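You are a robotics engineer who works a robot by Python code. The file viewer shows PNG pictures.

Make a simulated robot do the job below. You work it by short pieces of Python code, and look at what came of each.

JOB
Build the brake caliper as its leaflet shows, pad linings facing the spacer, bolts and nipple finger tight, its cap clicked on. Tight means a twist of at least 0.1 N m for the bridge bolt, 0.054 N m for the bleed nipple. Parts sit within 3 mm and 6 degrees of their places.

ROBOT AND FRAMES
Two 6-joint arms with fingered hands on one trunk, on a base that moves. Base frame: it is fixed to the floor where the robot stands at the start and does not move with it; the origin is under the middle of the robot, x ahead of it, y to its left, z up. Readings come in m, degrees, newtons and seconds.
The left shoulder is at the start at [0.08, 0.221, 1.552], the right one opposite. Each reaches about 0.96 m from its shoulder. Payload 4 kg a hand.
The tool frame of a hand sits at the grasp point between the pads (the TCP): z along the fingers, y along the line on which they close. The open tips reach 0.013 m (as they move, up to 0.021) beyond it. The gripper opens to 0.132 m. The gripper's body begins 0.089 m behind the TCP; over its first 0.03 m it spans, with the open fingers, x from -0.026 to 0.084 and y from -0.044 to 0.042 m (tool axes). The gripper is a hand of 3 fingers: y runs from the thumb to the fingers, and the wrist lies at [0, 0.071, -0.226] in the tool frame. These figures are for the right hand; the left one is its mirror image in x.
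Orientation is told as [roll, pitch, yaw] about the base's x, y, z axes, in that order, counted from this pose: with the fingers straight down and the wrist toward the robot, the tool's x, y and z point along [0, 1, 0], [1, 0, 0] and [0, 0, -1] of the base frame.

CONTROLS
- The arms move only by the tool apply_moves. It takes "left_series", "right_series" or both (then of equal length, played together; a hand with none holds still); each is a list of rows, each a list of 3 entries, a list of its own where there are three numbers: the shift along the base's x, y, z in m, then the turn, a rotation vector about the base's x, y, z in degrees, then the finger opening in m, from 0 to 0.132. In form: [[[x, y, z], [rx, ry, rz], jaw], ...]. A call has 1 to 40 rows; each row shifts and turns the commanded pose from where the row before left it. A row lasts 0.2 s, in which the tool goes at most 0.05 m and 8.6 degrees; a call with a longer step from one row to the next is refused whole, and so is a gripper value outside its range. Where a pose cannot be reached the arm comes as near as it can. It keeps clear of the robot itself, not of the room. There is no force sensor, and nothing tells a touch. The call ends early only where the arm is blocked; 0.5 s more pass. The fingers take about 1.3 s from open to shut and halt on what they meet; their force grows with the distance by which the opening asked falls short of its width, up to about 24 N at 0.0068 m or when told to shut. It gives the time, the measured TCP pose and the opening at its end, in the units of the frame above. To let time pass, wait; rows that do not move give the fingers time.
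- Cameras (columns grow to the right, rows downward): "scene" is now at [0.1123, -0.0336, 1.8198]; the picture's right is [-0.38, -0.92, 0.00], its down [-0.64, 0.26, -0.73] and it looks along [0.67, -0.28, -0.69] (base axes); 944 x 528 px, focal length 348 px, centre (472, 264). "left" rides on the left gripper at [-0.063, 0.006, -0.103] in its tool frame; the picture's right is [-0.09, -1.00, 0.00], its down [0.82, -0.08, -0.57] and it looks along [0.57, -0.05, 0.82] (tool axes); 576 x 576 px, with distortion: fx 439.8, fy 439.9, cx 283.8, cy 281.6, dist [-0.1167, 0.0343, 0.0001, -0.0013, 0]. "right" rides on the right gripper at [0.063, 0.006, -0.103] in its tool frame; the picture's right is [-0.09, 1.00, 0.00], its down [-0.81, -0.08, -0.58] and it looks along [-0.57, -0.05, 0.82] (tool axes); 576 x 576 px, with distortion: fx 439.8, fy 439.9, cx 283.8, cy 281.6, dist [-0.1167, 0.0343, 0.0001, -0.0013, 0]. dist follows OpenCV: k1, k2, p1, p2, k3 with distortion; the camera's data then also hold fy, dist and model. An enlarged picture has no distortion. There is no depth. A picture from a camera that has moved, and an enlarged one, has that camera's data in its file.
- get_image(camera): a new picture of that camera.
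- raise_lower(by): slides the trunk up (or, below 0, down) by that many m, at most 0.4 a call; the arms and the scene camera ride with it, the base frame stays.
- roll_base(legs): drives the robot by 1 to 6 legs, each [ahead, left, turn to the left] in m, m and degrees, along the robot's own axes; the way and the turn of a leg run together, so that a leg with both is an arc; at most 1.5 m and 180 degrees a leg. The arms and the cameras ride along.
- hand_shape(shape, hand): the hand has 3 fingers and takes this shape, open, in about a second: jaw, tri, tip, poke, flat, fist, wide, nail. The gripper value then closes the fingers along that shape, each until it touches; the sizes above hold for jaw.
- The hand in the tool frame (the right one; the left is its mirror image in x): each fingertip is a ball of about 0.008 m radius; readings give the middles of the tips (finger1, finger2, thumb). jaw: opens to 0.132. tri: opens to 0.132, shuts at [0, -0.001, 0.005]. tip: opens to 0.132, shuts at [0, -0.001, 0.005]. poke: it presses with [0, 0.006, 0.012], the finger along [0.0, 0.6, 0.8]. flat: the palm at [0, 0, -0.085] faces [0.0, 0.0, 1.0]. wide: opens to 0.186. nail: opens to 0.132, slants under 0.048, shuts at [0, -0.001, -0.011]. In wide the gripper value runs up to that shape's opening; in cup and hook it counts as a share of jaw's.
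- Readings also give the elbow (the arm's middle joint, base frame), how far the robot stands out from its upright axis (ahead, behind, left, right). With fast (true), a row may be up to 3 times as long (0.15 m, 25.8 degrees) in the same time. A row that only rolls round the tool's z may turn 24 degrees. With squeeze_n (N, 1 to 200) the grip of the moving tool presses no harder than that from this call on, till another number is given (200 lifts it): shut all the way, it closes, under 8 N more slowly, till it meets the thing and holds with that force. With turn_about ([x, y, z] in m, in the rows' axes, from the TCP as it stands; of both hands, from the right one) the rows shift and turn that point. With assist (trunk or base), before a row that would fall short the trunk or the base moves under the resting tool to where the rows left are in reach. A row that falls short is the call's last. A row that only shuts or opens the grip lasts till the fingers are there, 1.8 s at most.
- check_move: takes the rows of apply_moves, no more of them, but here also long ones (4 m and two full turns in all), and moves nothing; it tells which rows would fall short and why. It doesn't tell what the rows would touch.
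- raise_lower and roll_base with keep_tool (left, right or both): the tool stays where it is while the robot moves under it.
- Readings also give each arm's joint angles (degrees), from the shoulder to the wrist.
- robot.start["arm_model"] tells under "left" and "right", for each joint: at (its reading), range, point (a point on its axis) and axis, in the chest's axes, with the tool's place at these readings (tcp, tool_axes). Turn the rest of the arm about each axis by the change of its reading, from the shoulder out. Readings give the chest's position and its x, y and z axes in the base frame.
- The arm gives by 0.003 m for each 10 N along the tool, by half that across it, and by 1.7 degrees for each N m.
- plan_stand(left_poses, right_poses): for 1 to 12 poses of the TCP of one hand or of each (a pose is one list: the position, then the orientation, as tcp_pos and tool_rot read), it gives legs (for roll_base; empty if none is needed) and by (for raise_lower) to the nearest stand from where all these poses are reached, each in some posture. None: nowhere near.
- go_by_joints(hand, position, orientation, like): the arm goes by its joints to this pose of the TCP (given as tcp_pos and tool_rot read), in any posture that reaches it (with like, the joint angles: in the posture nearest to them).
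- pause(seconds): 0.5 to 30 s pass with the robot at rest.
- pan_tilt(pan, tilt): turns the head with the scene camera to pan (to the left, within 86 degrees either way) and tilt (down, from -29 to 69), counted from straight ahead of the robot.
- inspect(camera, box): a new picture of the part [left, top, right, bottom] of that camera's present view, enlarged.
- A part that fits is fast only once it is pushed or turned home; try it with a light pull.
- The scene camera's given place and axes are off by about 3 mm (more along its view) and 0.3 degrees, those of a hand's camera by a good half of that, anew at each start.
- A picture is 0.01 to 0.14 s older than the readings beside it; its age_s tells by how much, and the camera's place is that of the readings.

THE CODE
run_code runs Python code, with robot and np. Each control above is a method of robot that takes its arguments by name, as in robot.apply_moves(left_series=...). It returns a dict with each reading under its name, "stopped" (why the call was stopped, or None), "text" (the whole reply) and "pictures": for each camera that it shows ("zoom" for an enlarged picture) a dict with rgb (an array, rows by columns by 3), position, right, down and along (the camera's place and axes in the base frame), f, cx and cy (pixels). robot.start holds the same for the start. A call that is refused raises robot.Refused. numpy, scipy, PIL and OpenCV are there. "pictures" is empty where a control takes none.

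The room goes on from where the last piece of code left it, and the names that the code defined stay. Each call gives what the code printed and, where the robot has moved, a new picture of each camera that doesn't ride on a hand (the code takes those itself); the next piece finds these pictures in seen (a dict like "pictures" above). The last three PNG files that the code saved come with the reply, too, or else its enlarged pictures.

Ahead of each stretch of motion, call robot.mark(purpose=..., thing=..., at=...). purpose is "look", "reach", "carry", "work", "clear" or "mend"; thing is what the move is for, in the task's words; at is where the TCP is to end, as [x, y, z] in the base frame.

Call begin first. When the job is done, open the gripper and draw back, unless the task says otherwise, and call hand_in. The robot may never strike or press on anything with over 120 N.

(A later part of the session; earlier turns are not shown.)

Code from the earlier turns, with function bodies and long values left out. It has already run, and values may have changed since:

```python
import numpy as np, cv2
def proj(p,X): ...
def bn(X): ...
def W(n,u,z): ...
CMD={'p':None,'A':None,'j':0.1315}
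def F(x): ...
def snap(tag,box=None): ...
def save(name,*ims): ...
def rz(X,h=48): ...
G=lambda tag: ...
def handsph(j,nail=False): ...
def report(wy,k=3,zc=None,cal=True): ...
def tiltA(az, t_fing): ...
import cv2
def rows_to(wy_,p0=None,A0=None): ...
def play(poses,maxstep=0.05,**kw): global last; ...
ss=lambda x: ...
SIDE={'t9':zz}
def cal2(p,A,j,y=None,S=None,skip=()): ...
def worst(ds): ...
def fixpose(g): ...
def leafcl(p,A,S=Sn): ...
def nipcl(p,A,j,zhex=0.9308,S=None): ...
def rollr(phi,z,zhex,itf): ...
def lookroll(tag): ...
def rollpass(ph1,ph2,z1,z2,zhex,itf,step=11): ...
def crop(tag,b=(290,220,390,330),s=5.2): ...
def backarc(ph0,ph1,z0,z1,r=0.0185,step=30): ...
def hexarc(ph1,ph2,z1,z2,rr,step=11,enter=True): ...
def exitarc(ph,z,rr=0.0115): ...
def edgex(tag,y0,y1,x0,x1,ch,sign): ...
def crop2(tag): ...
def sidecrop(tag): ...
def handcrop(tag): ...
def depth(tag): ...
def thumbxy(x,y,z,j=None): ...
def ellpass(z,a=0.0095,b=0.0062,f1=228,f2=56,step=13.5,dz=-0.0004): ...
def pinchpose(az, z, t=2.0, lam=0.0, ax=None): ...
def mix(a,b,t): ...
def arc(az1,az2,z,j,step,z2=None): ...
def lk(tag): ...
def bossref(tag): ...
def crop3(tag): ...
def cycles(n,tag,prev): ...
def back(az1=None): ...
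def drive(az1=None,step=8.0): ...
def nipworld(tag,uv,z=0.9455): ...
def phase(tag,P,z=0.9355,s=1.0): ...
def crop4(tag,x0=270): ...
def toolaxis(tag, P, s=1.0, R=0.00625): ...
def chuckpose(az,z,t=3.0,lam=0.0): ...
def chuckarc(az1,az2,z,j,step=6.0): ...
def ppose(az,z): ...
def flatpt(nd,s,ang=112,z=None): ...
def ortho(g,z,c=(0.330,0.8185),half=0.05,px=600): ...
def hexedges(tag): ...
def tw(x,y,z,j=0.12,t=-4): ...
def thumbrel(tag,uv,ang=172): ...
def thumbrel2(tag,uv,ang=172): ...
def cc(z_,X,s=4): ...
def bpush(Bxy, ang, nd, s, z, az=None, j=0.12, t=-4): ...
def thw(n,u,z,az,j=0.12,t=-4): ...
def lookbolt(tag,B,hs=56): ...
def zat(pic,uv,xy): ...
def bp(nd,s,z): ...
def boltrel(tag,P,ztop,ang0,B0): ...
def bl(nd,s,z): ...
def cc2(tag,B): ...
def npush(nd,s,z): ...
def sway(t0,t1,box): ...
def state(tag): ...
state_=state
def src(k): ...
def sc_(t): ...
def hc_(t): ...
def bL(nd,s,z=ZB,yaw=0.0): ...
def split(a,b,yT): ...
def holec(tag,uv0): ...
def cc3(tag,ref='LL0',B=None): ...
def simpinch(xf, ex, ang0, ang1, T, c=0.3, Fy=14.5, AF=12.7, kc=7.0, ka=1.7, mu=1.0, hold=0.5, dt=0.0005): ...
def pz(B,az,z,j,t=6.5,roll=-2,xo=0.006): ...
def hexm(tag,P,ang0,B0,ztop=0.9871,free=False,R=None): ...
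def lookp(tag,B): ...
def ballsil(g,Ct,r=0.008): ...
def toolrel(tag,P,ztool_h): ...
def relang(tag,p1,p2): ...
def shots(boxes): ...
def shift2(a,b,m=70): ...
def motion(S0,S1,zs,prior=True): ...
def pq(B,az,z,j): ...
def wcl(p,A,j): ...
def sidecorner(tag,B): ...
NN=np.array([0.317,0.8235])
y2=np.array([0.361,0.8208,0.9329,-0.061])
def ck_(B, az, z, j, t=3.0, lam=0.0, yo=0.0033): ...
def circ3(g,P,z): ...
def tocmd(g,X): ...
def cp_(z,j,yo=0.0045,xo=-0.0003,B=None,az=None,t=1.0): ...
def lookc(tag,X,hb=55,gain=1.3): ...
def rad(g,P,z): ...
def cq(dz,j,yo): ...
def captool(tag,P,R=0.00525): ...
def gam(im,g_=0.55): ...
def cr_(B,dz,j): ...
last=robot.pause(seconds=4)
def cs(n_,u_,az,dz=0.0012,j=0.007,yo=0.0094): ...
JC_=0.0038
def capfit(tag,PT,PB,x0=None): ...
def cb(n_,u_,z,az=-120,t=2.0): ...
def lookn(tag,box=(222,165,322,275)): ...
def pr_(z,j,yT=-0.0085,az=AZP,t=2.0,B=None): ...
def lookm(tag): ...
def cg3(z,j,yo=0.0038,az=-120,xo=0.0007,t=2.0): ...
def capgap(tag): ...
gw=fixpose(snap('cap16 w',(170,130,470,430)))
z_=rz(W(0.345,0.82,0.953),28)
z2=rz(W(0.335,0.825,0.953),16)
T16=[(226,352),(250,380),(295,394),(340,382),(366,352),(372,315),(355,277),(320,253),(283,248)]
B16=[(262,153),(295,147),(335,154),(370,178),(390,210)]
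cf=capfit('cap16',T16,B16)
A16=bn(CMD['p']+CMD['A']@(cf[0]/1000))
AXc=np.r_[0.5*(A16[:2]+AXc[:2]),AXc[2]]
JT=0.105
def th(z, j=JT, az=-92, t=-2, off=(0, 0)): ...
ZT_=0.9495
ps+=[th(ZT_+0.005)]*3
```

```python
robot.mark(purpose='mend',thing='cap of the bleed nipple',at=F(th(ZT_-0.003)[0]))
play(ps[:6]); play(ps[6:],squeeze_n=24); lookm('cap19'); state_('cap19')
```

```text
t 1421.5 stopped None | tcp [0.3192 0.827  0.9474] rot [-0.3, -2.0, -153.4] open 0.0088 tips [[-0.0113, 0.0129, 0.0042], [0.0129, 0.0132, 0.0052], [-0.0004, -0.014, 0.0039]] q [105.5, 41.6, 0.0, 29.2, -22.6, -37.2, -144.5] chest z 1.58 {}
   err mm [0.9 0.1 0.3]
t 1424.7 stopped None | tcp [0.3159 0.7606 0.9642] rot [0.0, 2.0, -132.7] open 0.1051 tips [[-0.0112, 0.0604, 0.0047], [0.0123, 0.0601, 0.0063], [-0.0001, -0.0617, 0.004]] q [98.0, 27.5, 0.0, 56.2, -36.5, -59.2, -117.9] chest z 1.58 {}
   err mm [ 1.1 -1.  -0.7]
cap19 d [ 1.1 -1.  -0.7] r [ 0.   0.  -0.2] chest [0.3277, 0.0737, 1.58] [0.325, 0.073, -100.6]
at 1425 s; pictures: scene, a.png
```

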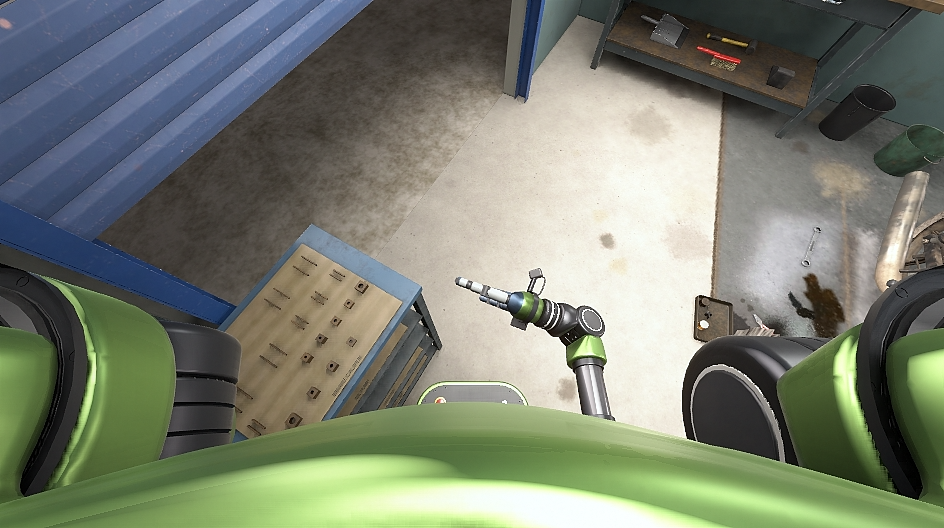

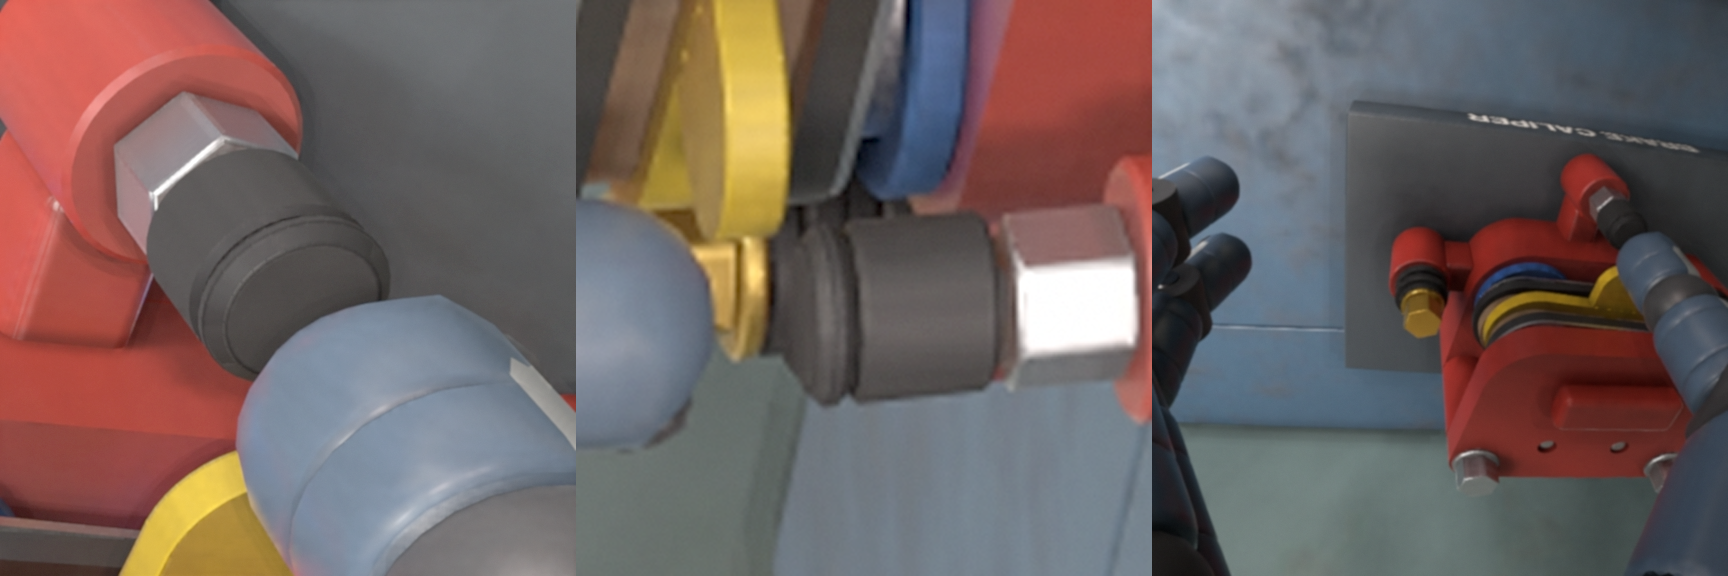

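```python
g=fixpose(G('cap19 z')); Tb=g['tcp']+g['A']@np.array([0,-0.0615,0.003])
P19=[(226,335),(235,295),(265,265),(305,248),(345,250),(372,270),(380,295),(245,366)]
for z in (0.947,0.9485,0.950):
    c=circ3(g,P19,z); d=c[0][:2]-bn(Tb)[:2]; print(z,c,'gap %.1f'%((Tb[2]-0.008-z)*1000),'along -33: %.1f  along 57: %.1f'%(d@[0.839,-0.545]*1000,d@[0.545,0.839]*1000))
m=hexm('cap19 z',[(155,200),(224,136)],168,NN-[0.002,0],ztop=0.9345,R=0.00635) if False else None
b=circ3(g,[(72,190),(80,135),(120,80),(185,47),(250,52),(292,90),(302,135),(95,240)],0.9255); print(b)
```

```text
0.947 (array([0.3163, 0.8253, 0.0054]), 0.09) gap 9.2 along -33: 0.1  along 57: 3.3
0.9485 (array([0.3155, 0.8245, 0.0053]), 0.09) gap 7.7 along -33: -0.2  along 57: 2.2
0.95 (array([0.3147, 0.8236, 0.0053]), 0.09) gap 6.2 along -33: -0.3  along 57: 1.0
(array([0.314 , 0.8238, 0.0092]), 0.19)
at 1425 s; pictures: none, as the robot has not moved
```

```python
OF=(0.0004,0.0010)
ps=[th(ZT_+dz,off=OF) for dz in (0.002,-0.0015,-0.005,-0.009,-0.012,-0.012,-0.012)]
robot.mark(purpose='work',thing='cap of the bleed nipple',at=F(th(ZT_-0.003)[0]))
play(ps); lookm('cap20'); state_('cap20'); save('b.png',capgap('cap19'),capgap('cap20'))
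```

```text
t 1426.3 stopped None | tcp [0.3156 0.7624 0.9544] rot [0.1, 3.2, -132.7] open 0.1056 tips [[-0.0112, 0.0604, 0.0047], [0.0123, 0.0601, 0.0063], [-0.0001, -0.0617, 0.004]] q [97.8, 28.3, 0.0, 52.3, -39.0, -56.4, -114.7] chest z 1.5803 {}
   err mm [ 0.4 -0.2  6.5]
cap20 d [ 0.4 -0.2  6.5] r [ 1.2  -0.14 -0.2 ] chest [0.3265, 0.0736, 1.5803] [0.325, 0.073, -100.6]
at 1426 s; pictures: scene, a.png, b.png
```

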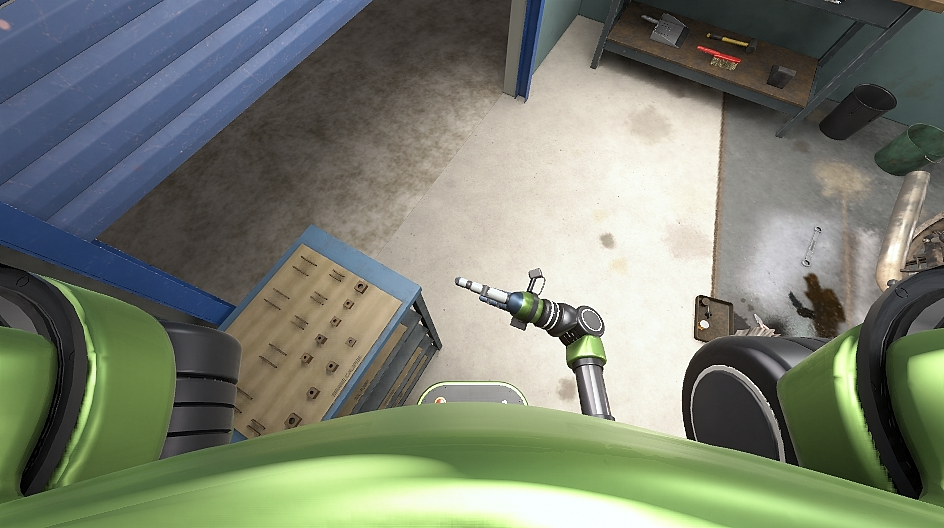

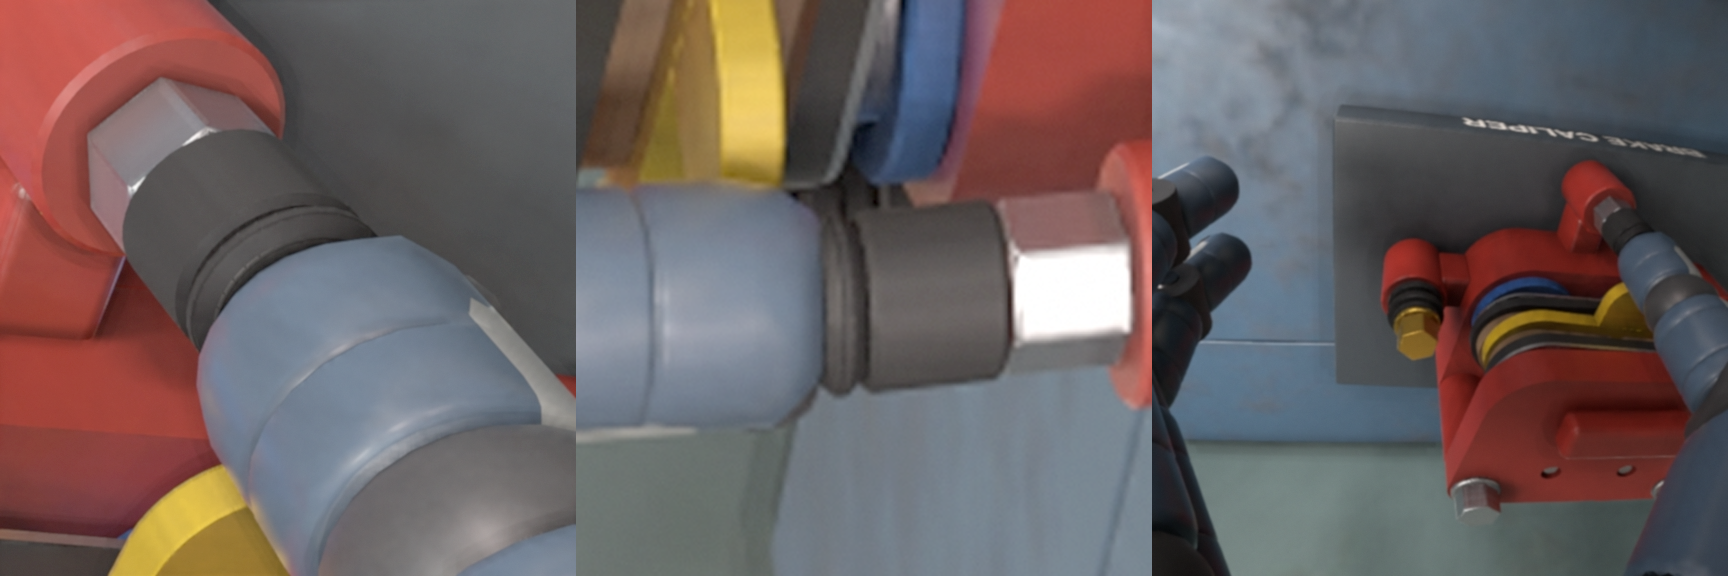

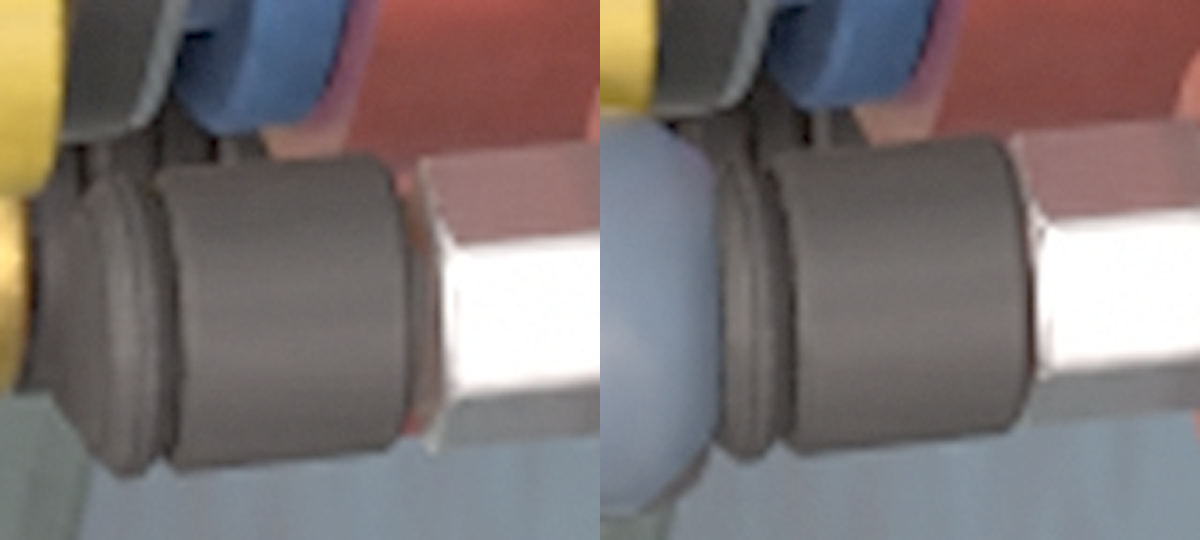

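```python
import inspect
robot.mark(purpose='work',thing='bleed nipple cap',at=F(th(ZT_,off=OF)[0]))
play([th(ZT_+dz,off=OF) for dz in (-0.015,-0.018,-0.020)])
lookm('cap21'); state_('cap21')
save('b.png',capgap('cap19'),capgap('cap20'),capgap('cap21'))
print(last['left_fingertips'])
```

```text
t 1427.3 stopped None | tcp [0.3164 0.7632 0.9519] rot [0.2, 4.4, -132.5] open 0.1054 tips [[-0.0112, 0.0604, 0.0047], [0.0123, 0.0601, 0.0063], [-0.0001, -0.0617, 0.004]] q [97.5, 28.7, 0.0, 50.9, -40.8, -55.5, -112.8] chest z 1.5787 {}
   err mm [ 1.2  0.6 12. ]
cap21 d [ 1.2  0.6 12. ] r [ 2.39 -0.28 -0.01] chest [0.3231, 0.0731, 1.5787] [0.325, 0.073, -100.6]
[[-0.0112, 0.0604, 0.0047], [0.0123, 0.0601, 0.0063], [-0.0001, -0.0617, 0.004]]
at 1427 s; pictures: scene, a.png, b.png
```

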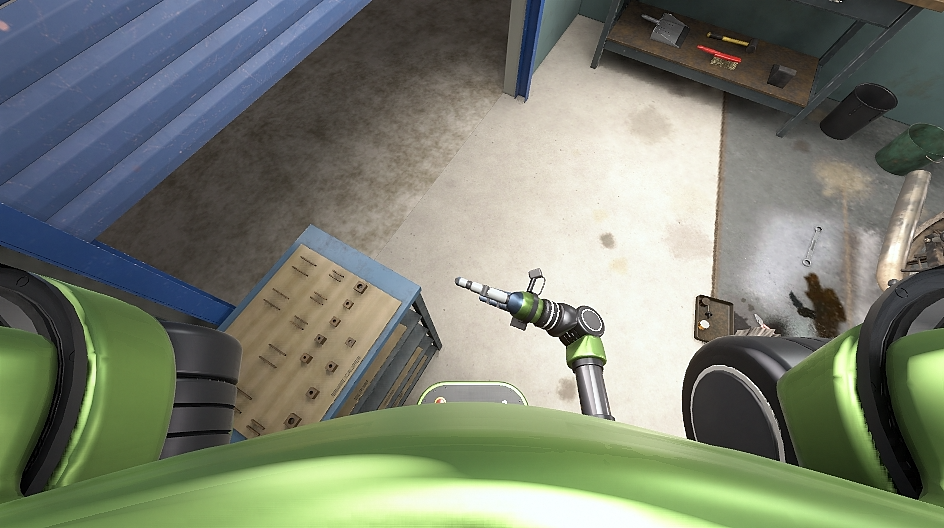

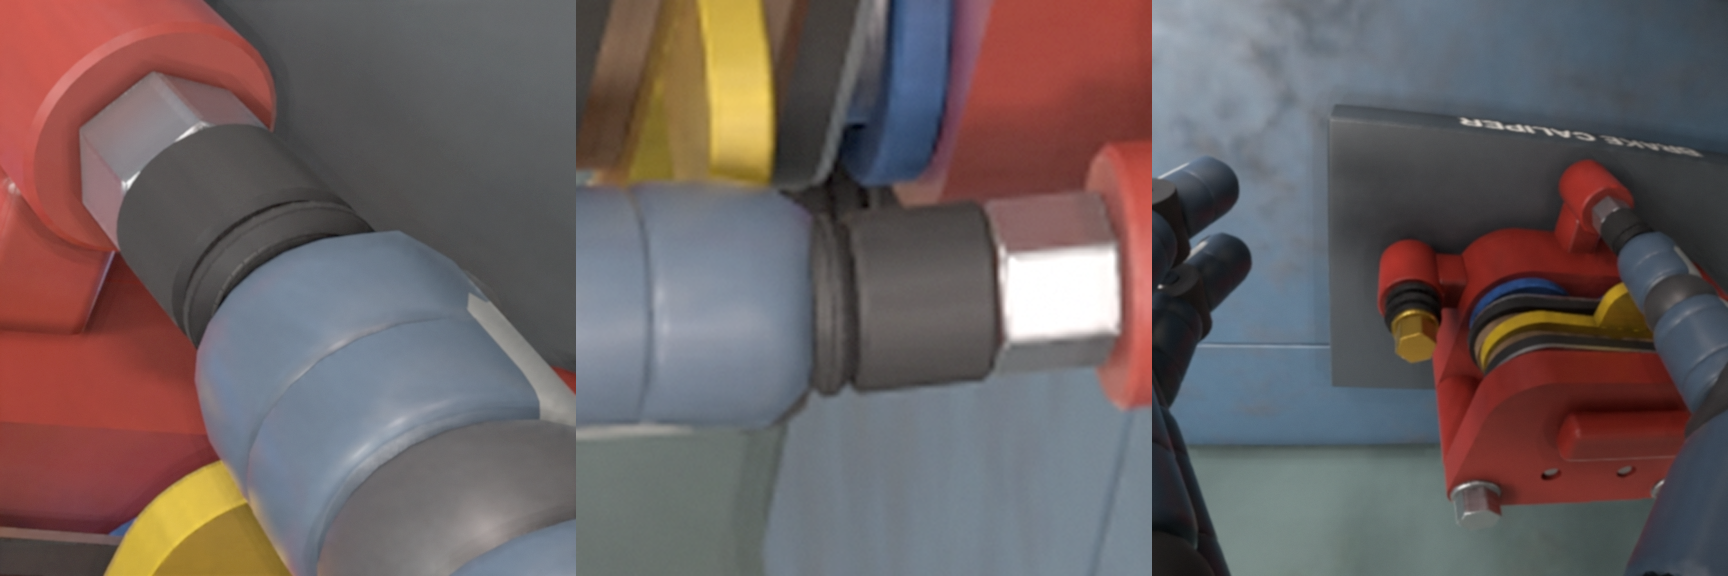

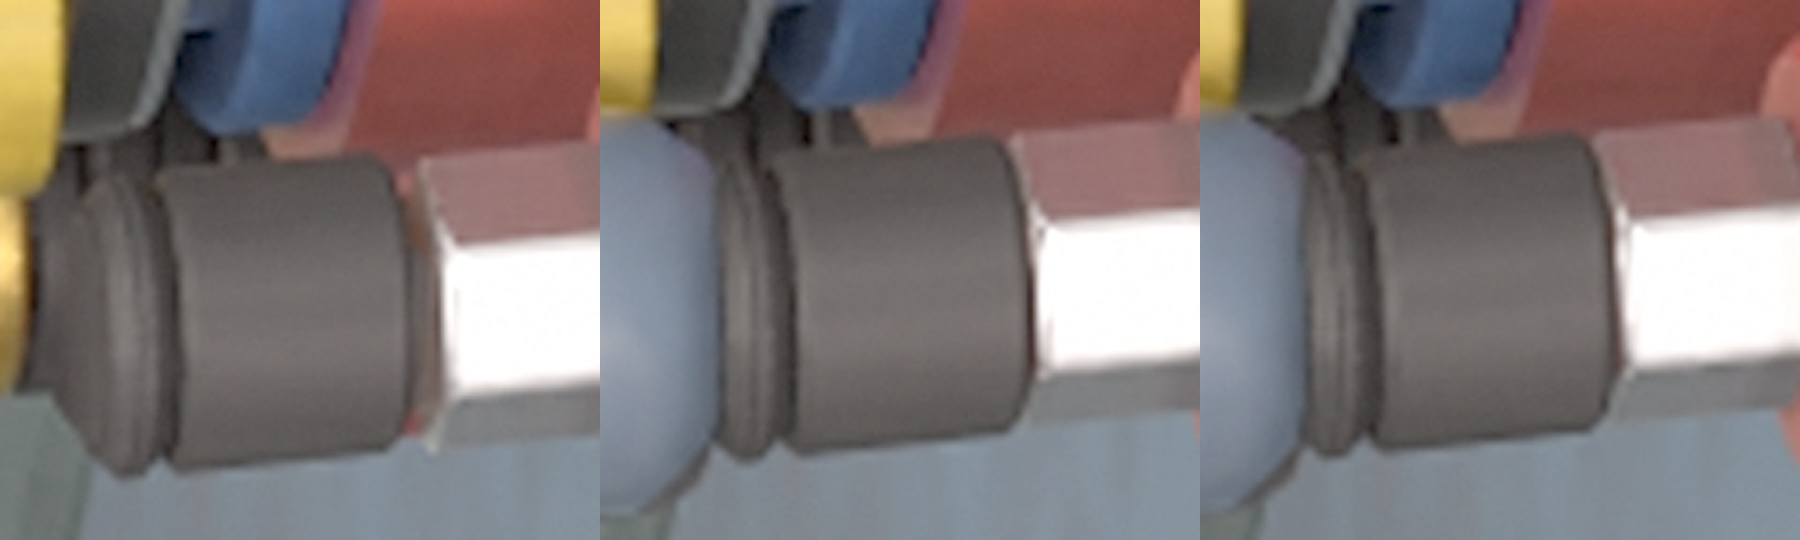

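```python
robot.mark(purpose='clear',thing='bleed nipple cap',at=F(th(ZT_+0.004,off=OF)[0]))
play([th(ZT_+dz,off=OF) for dz in (-0.015,-0.008,-0.001,0.003,0.004)])
lookm('cap22'); state_('cap22')
save('b.png',capgap('cap19'),capgap('cap21'),capgap('cap22'))
print(last['left_fingertips'])
```

```text
t 1428.8 stopped None | tcp [0.3152 0.7626 0.9637] rot [-0.2, 1.9, -132.7] open 0.1042 tips [[-0.0112, 0.0604, 0.0047], [0.0123, 0.0601, 0.0063], [0.0003, -0.0605, 0.0033]] q [98.1, 28.0, 0.0, 55.0, -36.7, -58.9, -117.6] chest z 1.58 {}
   err mm [-0.  -0.  -0.2]
cap22 d [-0.  -0.  -0.2] r [-0.09  0.2  -0.19] chest [0.3293, 0.0741, 1.58] [0.325, 0.073, -100.6]
[[-0.0112, 0.0604, 0.0047], [0.0123, 0.0601, 0.0063], [0.0003, -0.0605, 0.0033]]
at 1429 s; pictures: scene, a.png, b.png
```

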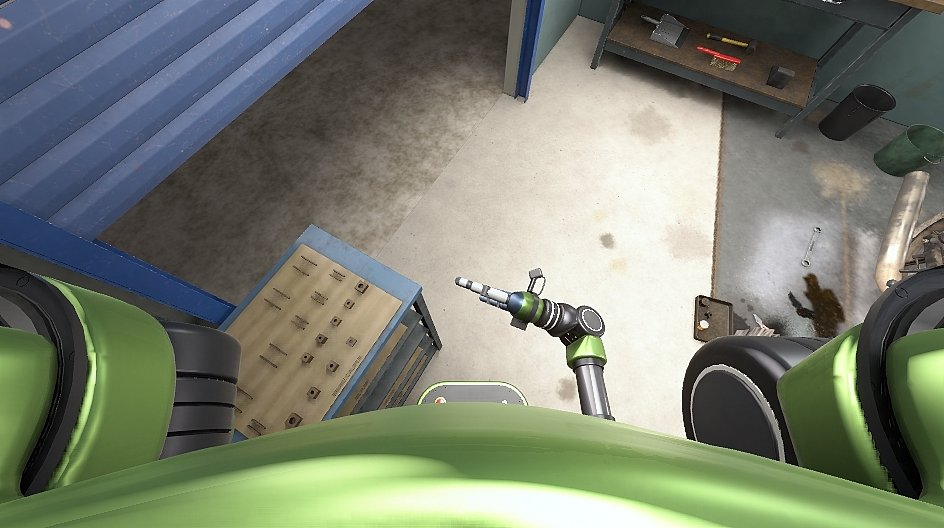

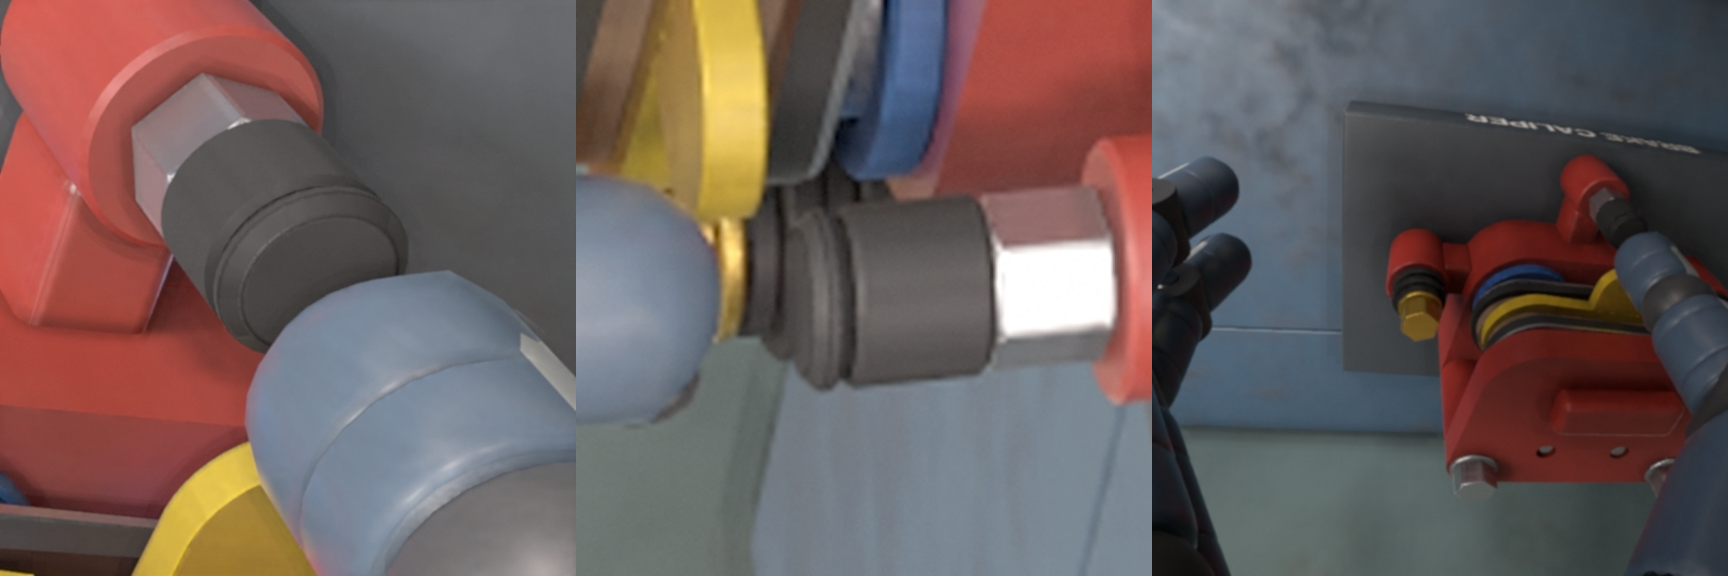

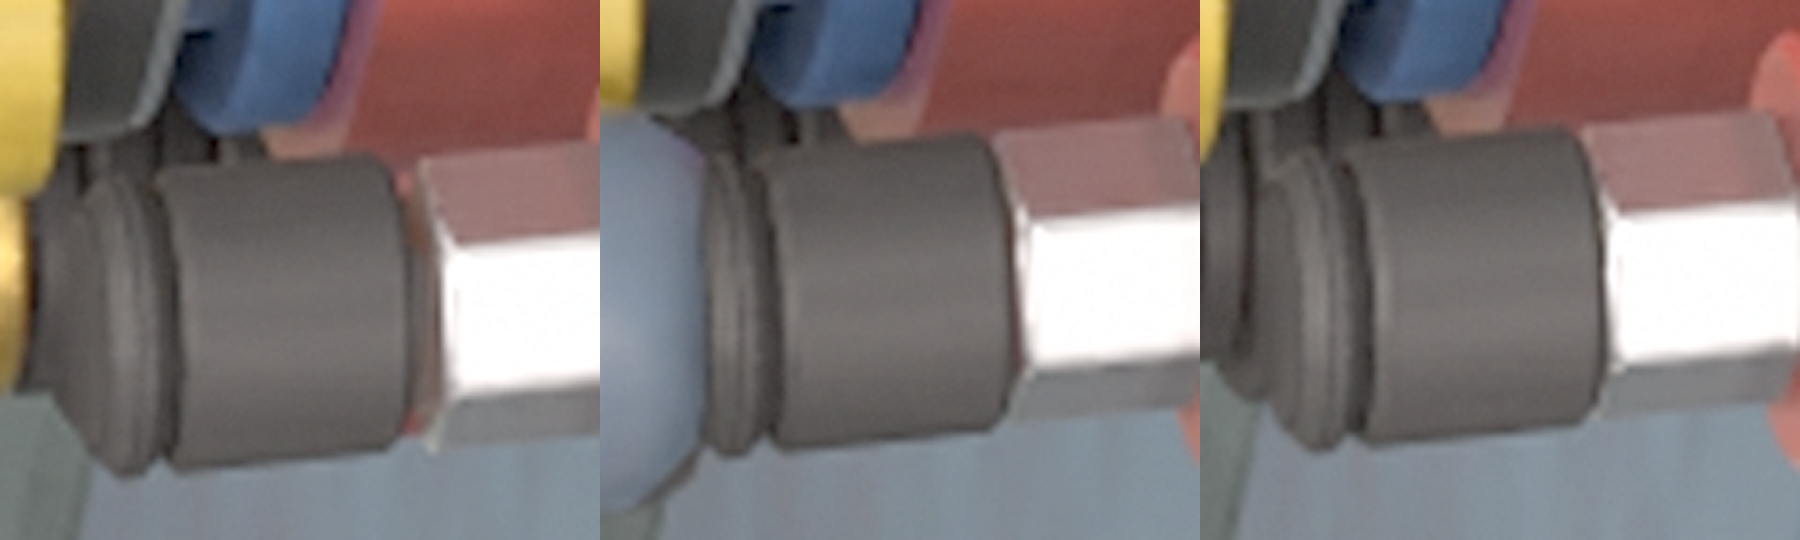

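```python
tags=[k for k in SIDE if k.startswith('cap')]
print(tags)
from PIL import Image
ims=[]
for t_ in tags[-14:]:
    im=cv2.resize(capgap(t_),(400,360)); cv2.putText(im,t_,(5,25),cv2.FONT_HERSHEY_SIMPLEX,0.9,(255,255,0),2); ims.append(im)
while len(ims)%5: ims.append(np.zeros_like(ims[0]))
Image.fromarray(np.vstack([np.hstack(ims[i:i+5]) for i in range(0,len(ims),5)])).save('a.png')
for t_ in tags[-14:]:
    try:
        g=G(t_); print(t_,np.round(bn(g['cmd']),4),np.round(bn(g['tcp']),4))
    except Exception as e: print(t_,e)
```

```text
['cap1', 'cap2', 'cap3', 'cap3b', 'cap4', 'cap5', 'cap6', 'cap7', 'cap8', 'cap9', 'cap10', 'cap11', 'cap12', 'cap13', 'cap14', 'cap15', 'cap16', 'cap17', 'cap18', 'cap19', 'cap20', 'cap21', 'cap22']
cap9 [0.3134 0.8283 0.9733] [0.315 0.827 0.973]
cap10 [0.3168 0.828  0.9601] [0.3169 0.8283 0.9608]
cap11 [0.3178 0.8272 0.9516] [0.3169 0.8276 0.9517]
cap12 [0.3185 0.8282 0.9466] [0.3184 0.8281 0.9465]
cap13 [0.3133 0.8162 0.9675] [0.3102 0.8162 0.967 ]
cap14 [0.3133 0.8176 0.9567] [0.3106 0.8189 0.9578]
cap15 [0.3129 0.8193 0.9499] [0.3121 0.8192 0.9555]
cap16 [0.318  0.8271 0.9666] [0.3158 0.8285 0.9665]
cap17 [0.3182 0.8267 0.9498] [0.3156 0.8271 0.9498]
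cap18 [0.3182 0.8267 0.9521] [0.3158 0.8284 0.951 ]
cap19 [0.3148 0.7617 0.9649] [0.3121 0.761  0.9652]
cap20 [0.3152 0.7627 0.9479] [0.3134 0.7627 0.9531]
cap21 [0.3152 0.7627 0.9399] [0.3138 0.763  0.9511]
cap22 [0.3152 0.7627 0.9639] [0.3114 0.7632 0.9632]
at 1429 s; pictures: a.png
```

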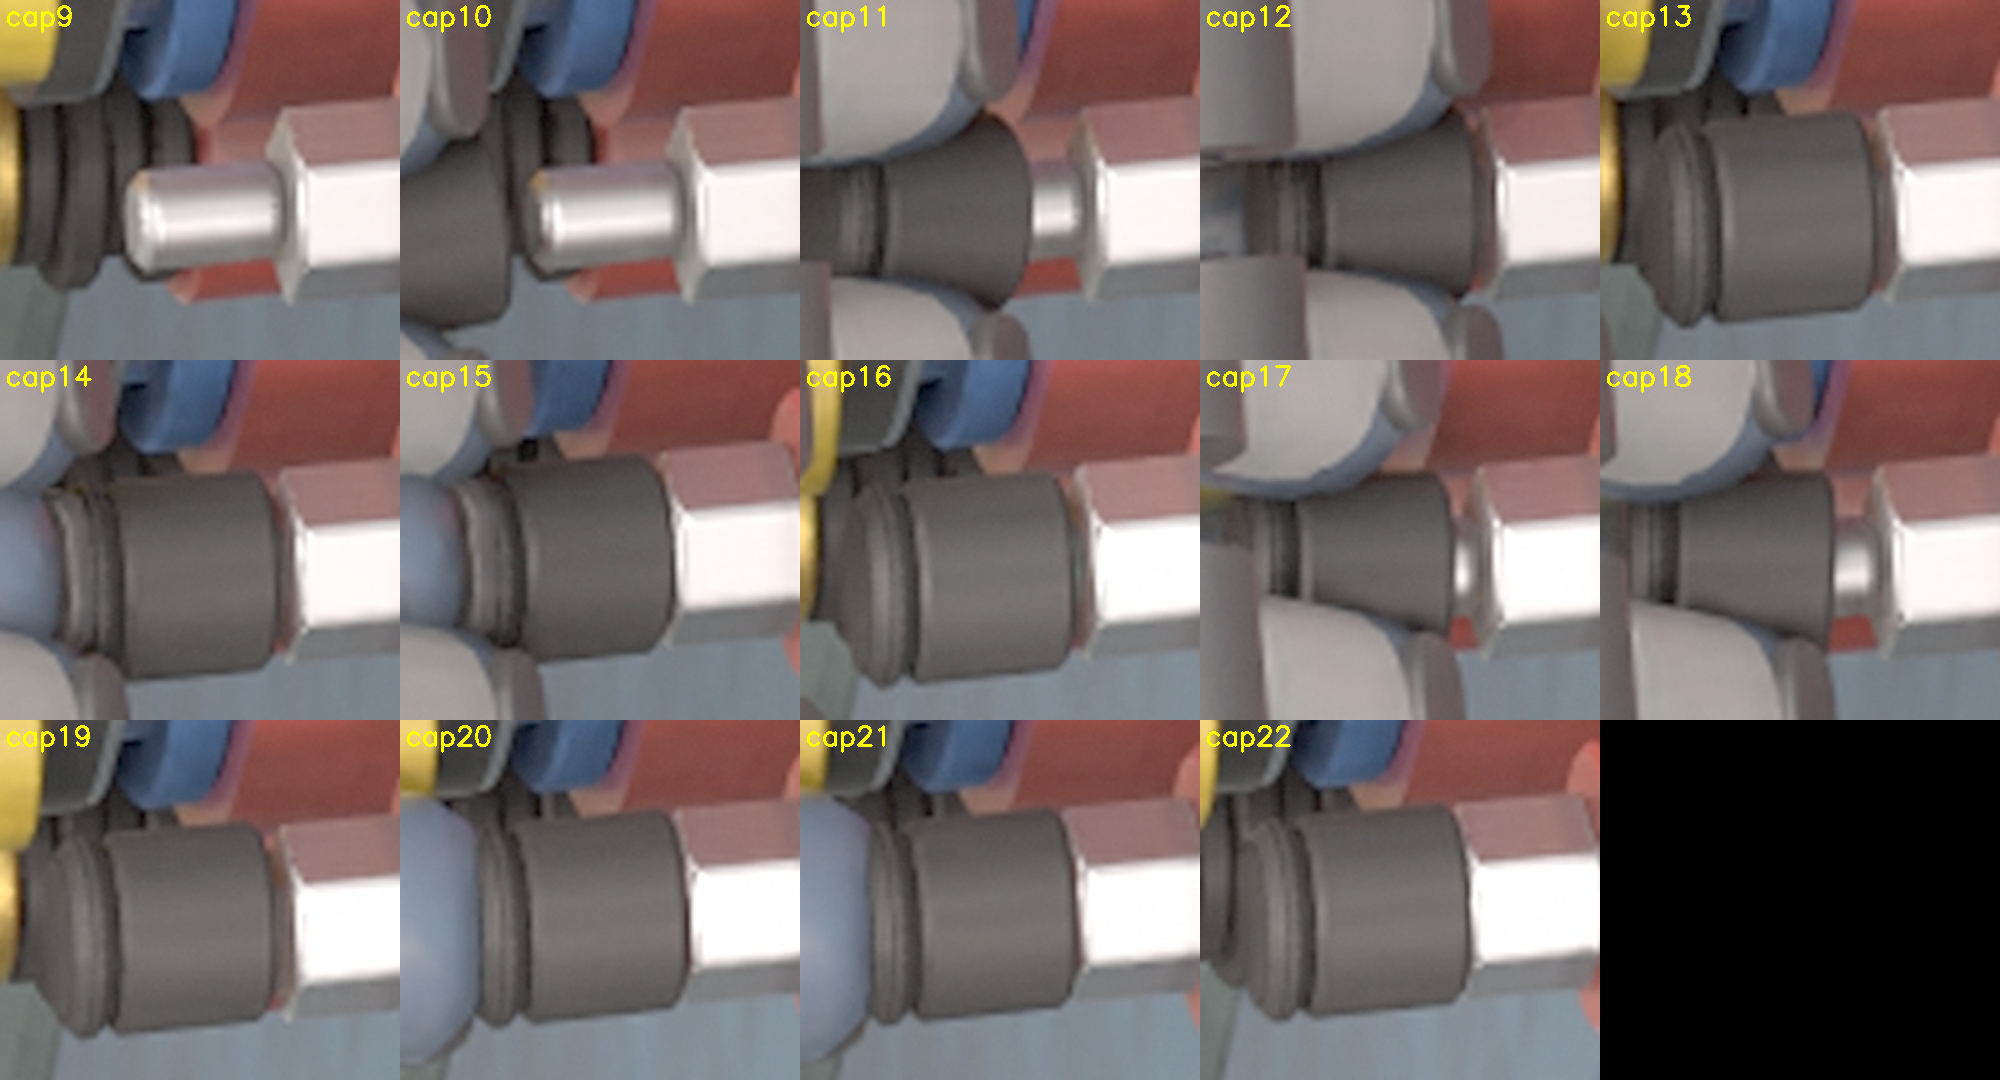

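```python
ks=[k for k in range(600,700)]
found=[]
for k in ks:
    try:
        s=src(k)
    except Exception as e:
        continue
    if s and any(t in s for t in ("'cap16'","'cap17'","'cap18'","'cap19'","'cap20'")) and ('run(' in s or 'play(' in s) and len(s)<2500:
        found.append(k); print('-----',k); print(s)
```

```text
at 1429 s; pictures: none, as the robot has not moved
```

```python
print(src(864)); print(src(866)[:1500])
g=fixpose(G('cap22'))
o1=ortho(g,0.9545,c=(0.340,0.8185),half=0.06,px=720); o2=ortho(g,0.977,c=(0.340,0.8185),half=0.06,px=720)
save('a.png',o1,o2)
c=proj(g,W(0.335,0.81,0.955)).astype(int); print(c)
z1=snap('sp0',(230,230,576,576))
save('b.png',gam(z1['rgb'],0.7))
```

```text
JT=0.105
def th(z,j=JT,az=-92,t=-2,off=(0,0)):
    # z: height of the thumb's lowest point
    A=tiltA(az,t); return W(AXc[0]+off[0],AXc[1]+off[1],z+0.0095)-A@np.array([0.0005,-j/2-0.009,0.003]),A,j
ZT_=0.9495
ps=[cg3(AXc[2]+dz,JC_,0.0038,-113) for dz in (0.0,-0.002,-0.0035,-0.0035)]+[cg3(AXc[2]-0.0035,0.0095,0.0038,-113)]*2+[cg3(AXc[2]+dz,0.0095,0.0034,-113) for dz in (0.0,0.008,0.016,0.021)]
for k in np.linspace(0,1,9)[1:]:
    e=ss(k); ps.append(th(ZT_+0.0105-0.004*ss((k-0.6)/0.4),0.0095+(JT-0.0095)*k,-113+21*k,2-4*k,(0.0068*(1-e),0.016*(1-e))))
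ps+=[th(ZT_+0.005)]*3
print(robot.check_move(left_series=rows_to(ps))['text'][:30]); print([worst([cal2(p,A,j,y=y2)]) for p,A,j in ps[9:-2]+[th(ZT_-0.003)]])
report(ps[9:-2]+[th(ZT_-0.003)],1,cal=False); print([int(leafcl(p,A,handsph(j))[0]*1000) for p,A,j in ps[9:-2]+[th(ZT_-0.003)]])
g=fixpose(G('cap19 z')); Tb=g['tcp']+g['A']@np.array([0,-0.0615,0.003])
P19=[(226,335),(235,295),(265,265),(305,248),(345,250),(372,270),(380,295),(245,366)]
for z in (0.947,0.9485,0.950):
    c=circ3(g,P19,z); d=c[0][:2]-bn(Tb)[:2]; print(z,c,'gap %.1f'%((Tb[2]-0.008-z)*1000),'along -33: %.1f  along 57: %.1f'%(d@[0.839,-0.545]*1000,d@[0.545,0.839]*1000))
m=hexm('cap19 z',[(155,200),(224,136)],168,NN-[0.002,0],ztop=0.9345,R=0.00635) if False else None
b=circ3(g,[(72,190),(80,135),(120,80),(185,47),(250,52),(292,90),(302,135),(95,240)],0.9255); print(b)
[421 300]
at 1429 s; pictures: a.png, b.png
```

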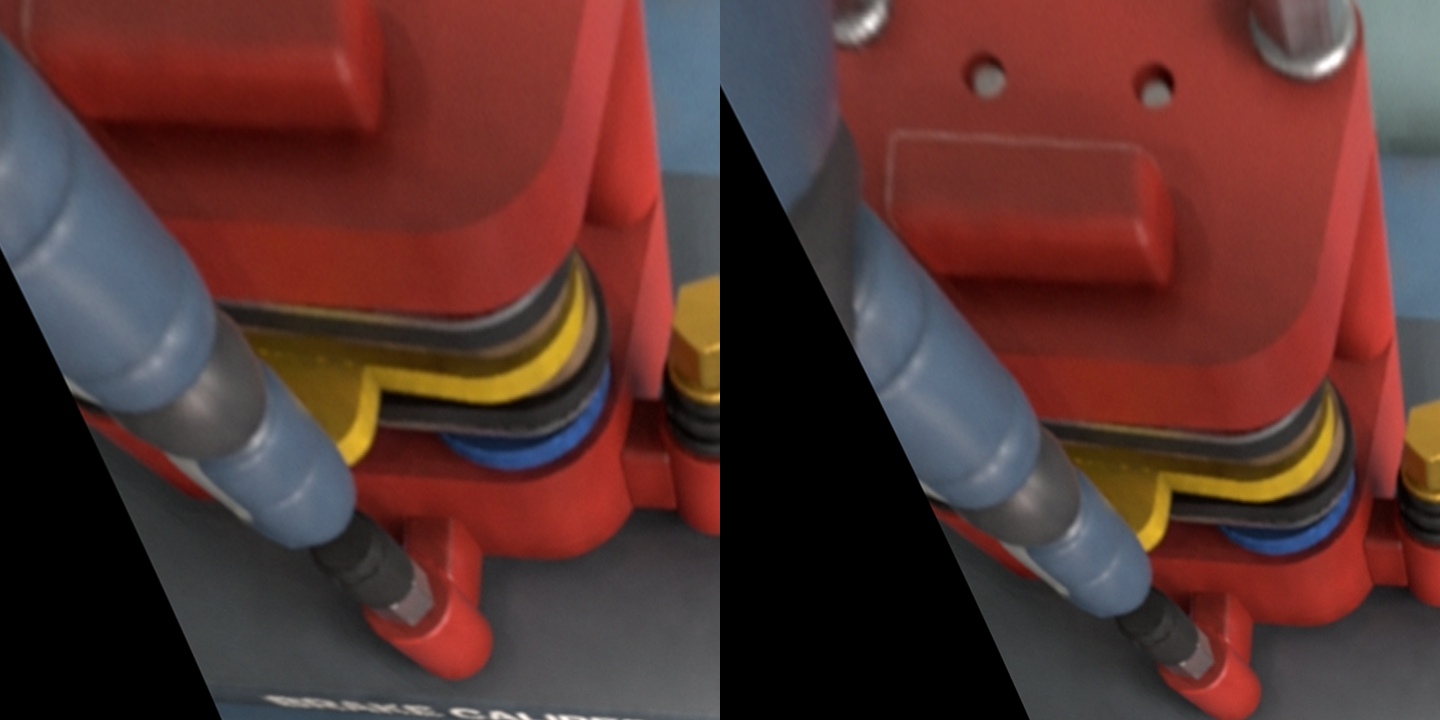

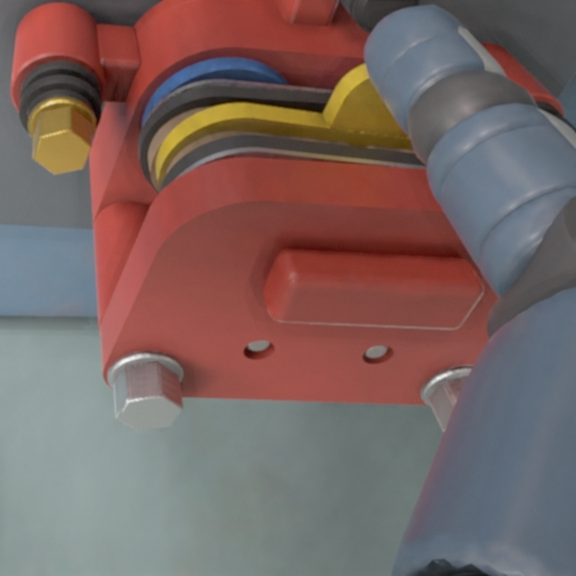

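```python
ps=[]
for k in np.linspace(1,0,9)[1:]:
    e=ss(k); ps.append(th(ZT_+0.0105-0.004*ss((k-0.6)/0.4),0.0095+(JT-0.0095)*k,-113+21*k,2-4*k,(0.0068*(1-e),0.016*(1-e))))
ps+=[cg3(AXc[2]+dz,0.0095,0.0036,-113) for dz in (0.018,0.014,0.012,0.012)]
print(robot.check_move(left_series=rows_to(ps))['text'][:30]); print([worst([cal2(p,A,j,y=y2)]) for p,A,j in ps])
print([np.round(bn(p),4).tolist() for p,A,j in ps])
robot.mark(purpose='reach',thing='cap of the bleed nipple',at=F(cg3(AXc[2]-0.0015,0.0095,0.0036,-113)[0]))
play(ps); lookm('cap23')
g=fixpose(G('cap23')); save('b.png',ortho(g,0.9545,c=(0.340,0.8185),half=0.06,px=720),ortho(g,0.977,c=(0.340,0.8185),half=0.06,px=720))
```

```text
every row is in reach
left fin
['tab 7.9 bridge 17.6', 'tab 9.0 bridge 16.9', 'tab 9.8 bridge 15.7', 'tab 9.8 bridge 14.2', 'tab 10.1 bridge 12.5', 'tab 10.6 bridge 11.1', 'bridge 9.6 tab 11.2', 'bridge 8.6 tab 9.0', 'tab 5.4 bridge 7.6', 'tab 2.5 bridge 6.9', 'tab 1.3 bridge 6.4', 'tab 1.3 bridge 6.4']
[[0.3128, 0.7685, 0.968], [0.3118, 0.7765, 0.9704], [0.3116, 0.7853, 0.9721], [0.3122, 0.7945, 0.9725], [0.3134, 0.8037, 0.9728], [0.3149, 0.8124, 0.9729], [0.3166, 0.8202, 0.973], [0.3185, 0.8268, 0.973], [0.3182, 0.8267, 0.9686], [0.3182, 0.8267, 0.9646], [0.3182, 0.8267, 0.9626], [0.3182, 0.8267, 0.9626]]
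t 1431.5 stopped None | tcp [0.3184 0.8277 0.9629] rot [-0.1, -2.1, -153.6] open 0.0087 tips [[-0.0121, 0.0115, 0.0047], [0.0114, 0.0127, 0.0051], [0.0009, -0.0142, 0.0037]] q [105.7, 38.7, 0.0, 37.3, -19.7, -41.7, -147.9] chest z 1.58 {}
   err mm [0.2 0.9 0.3]
at 1431 s; pictures: scene, a.png, b.png
```

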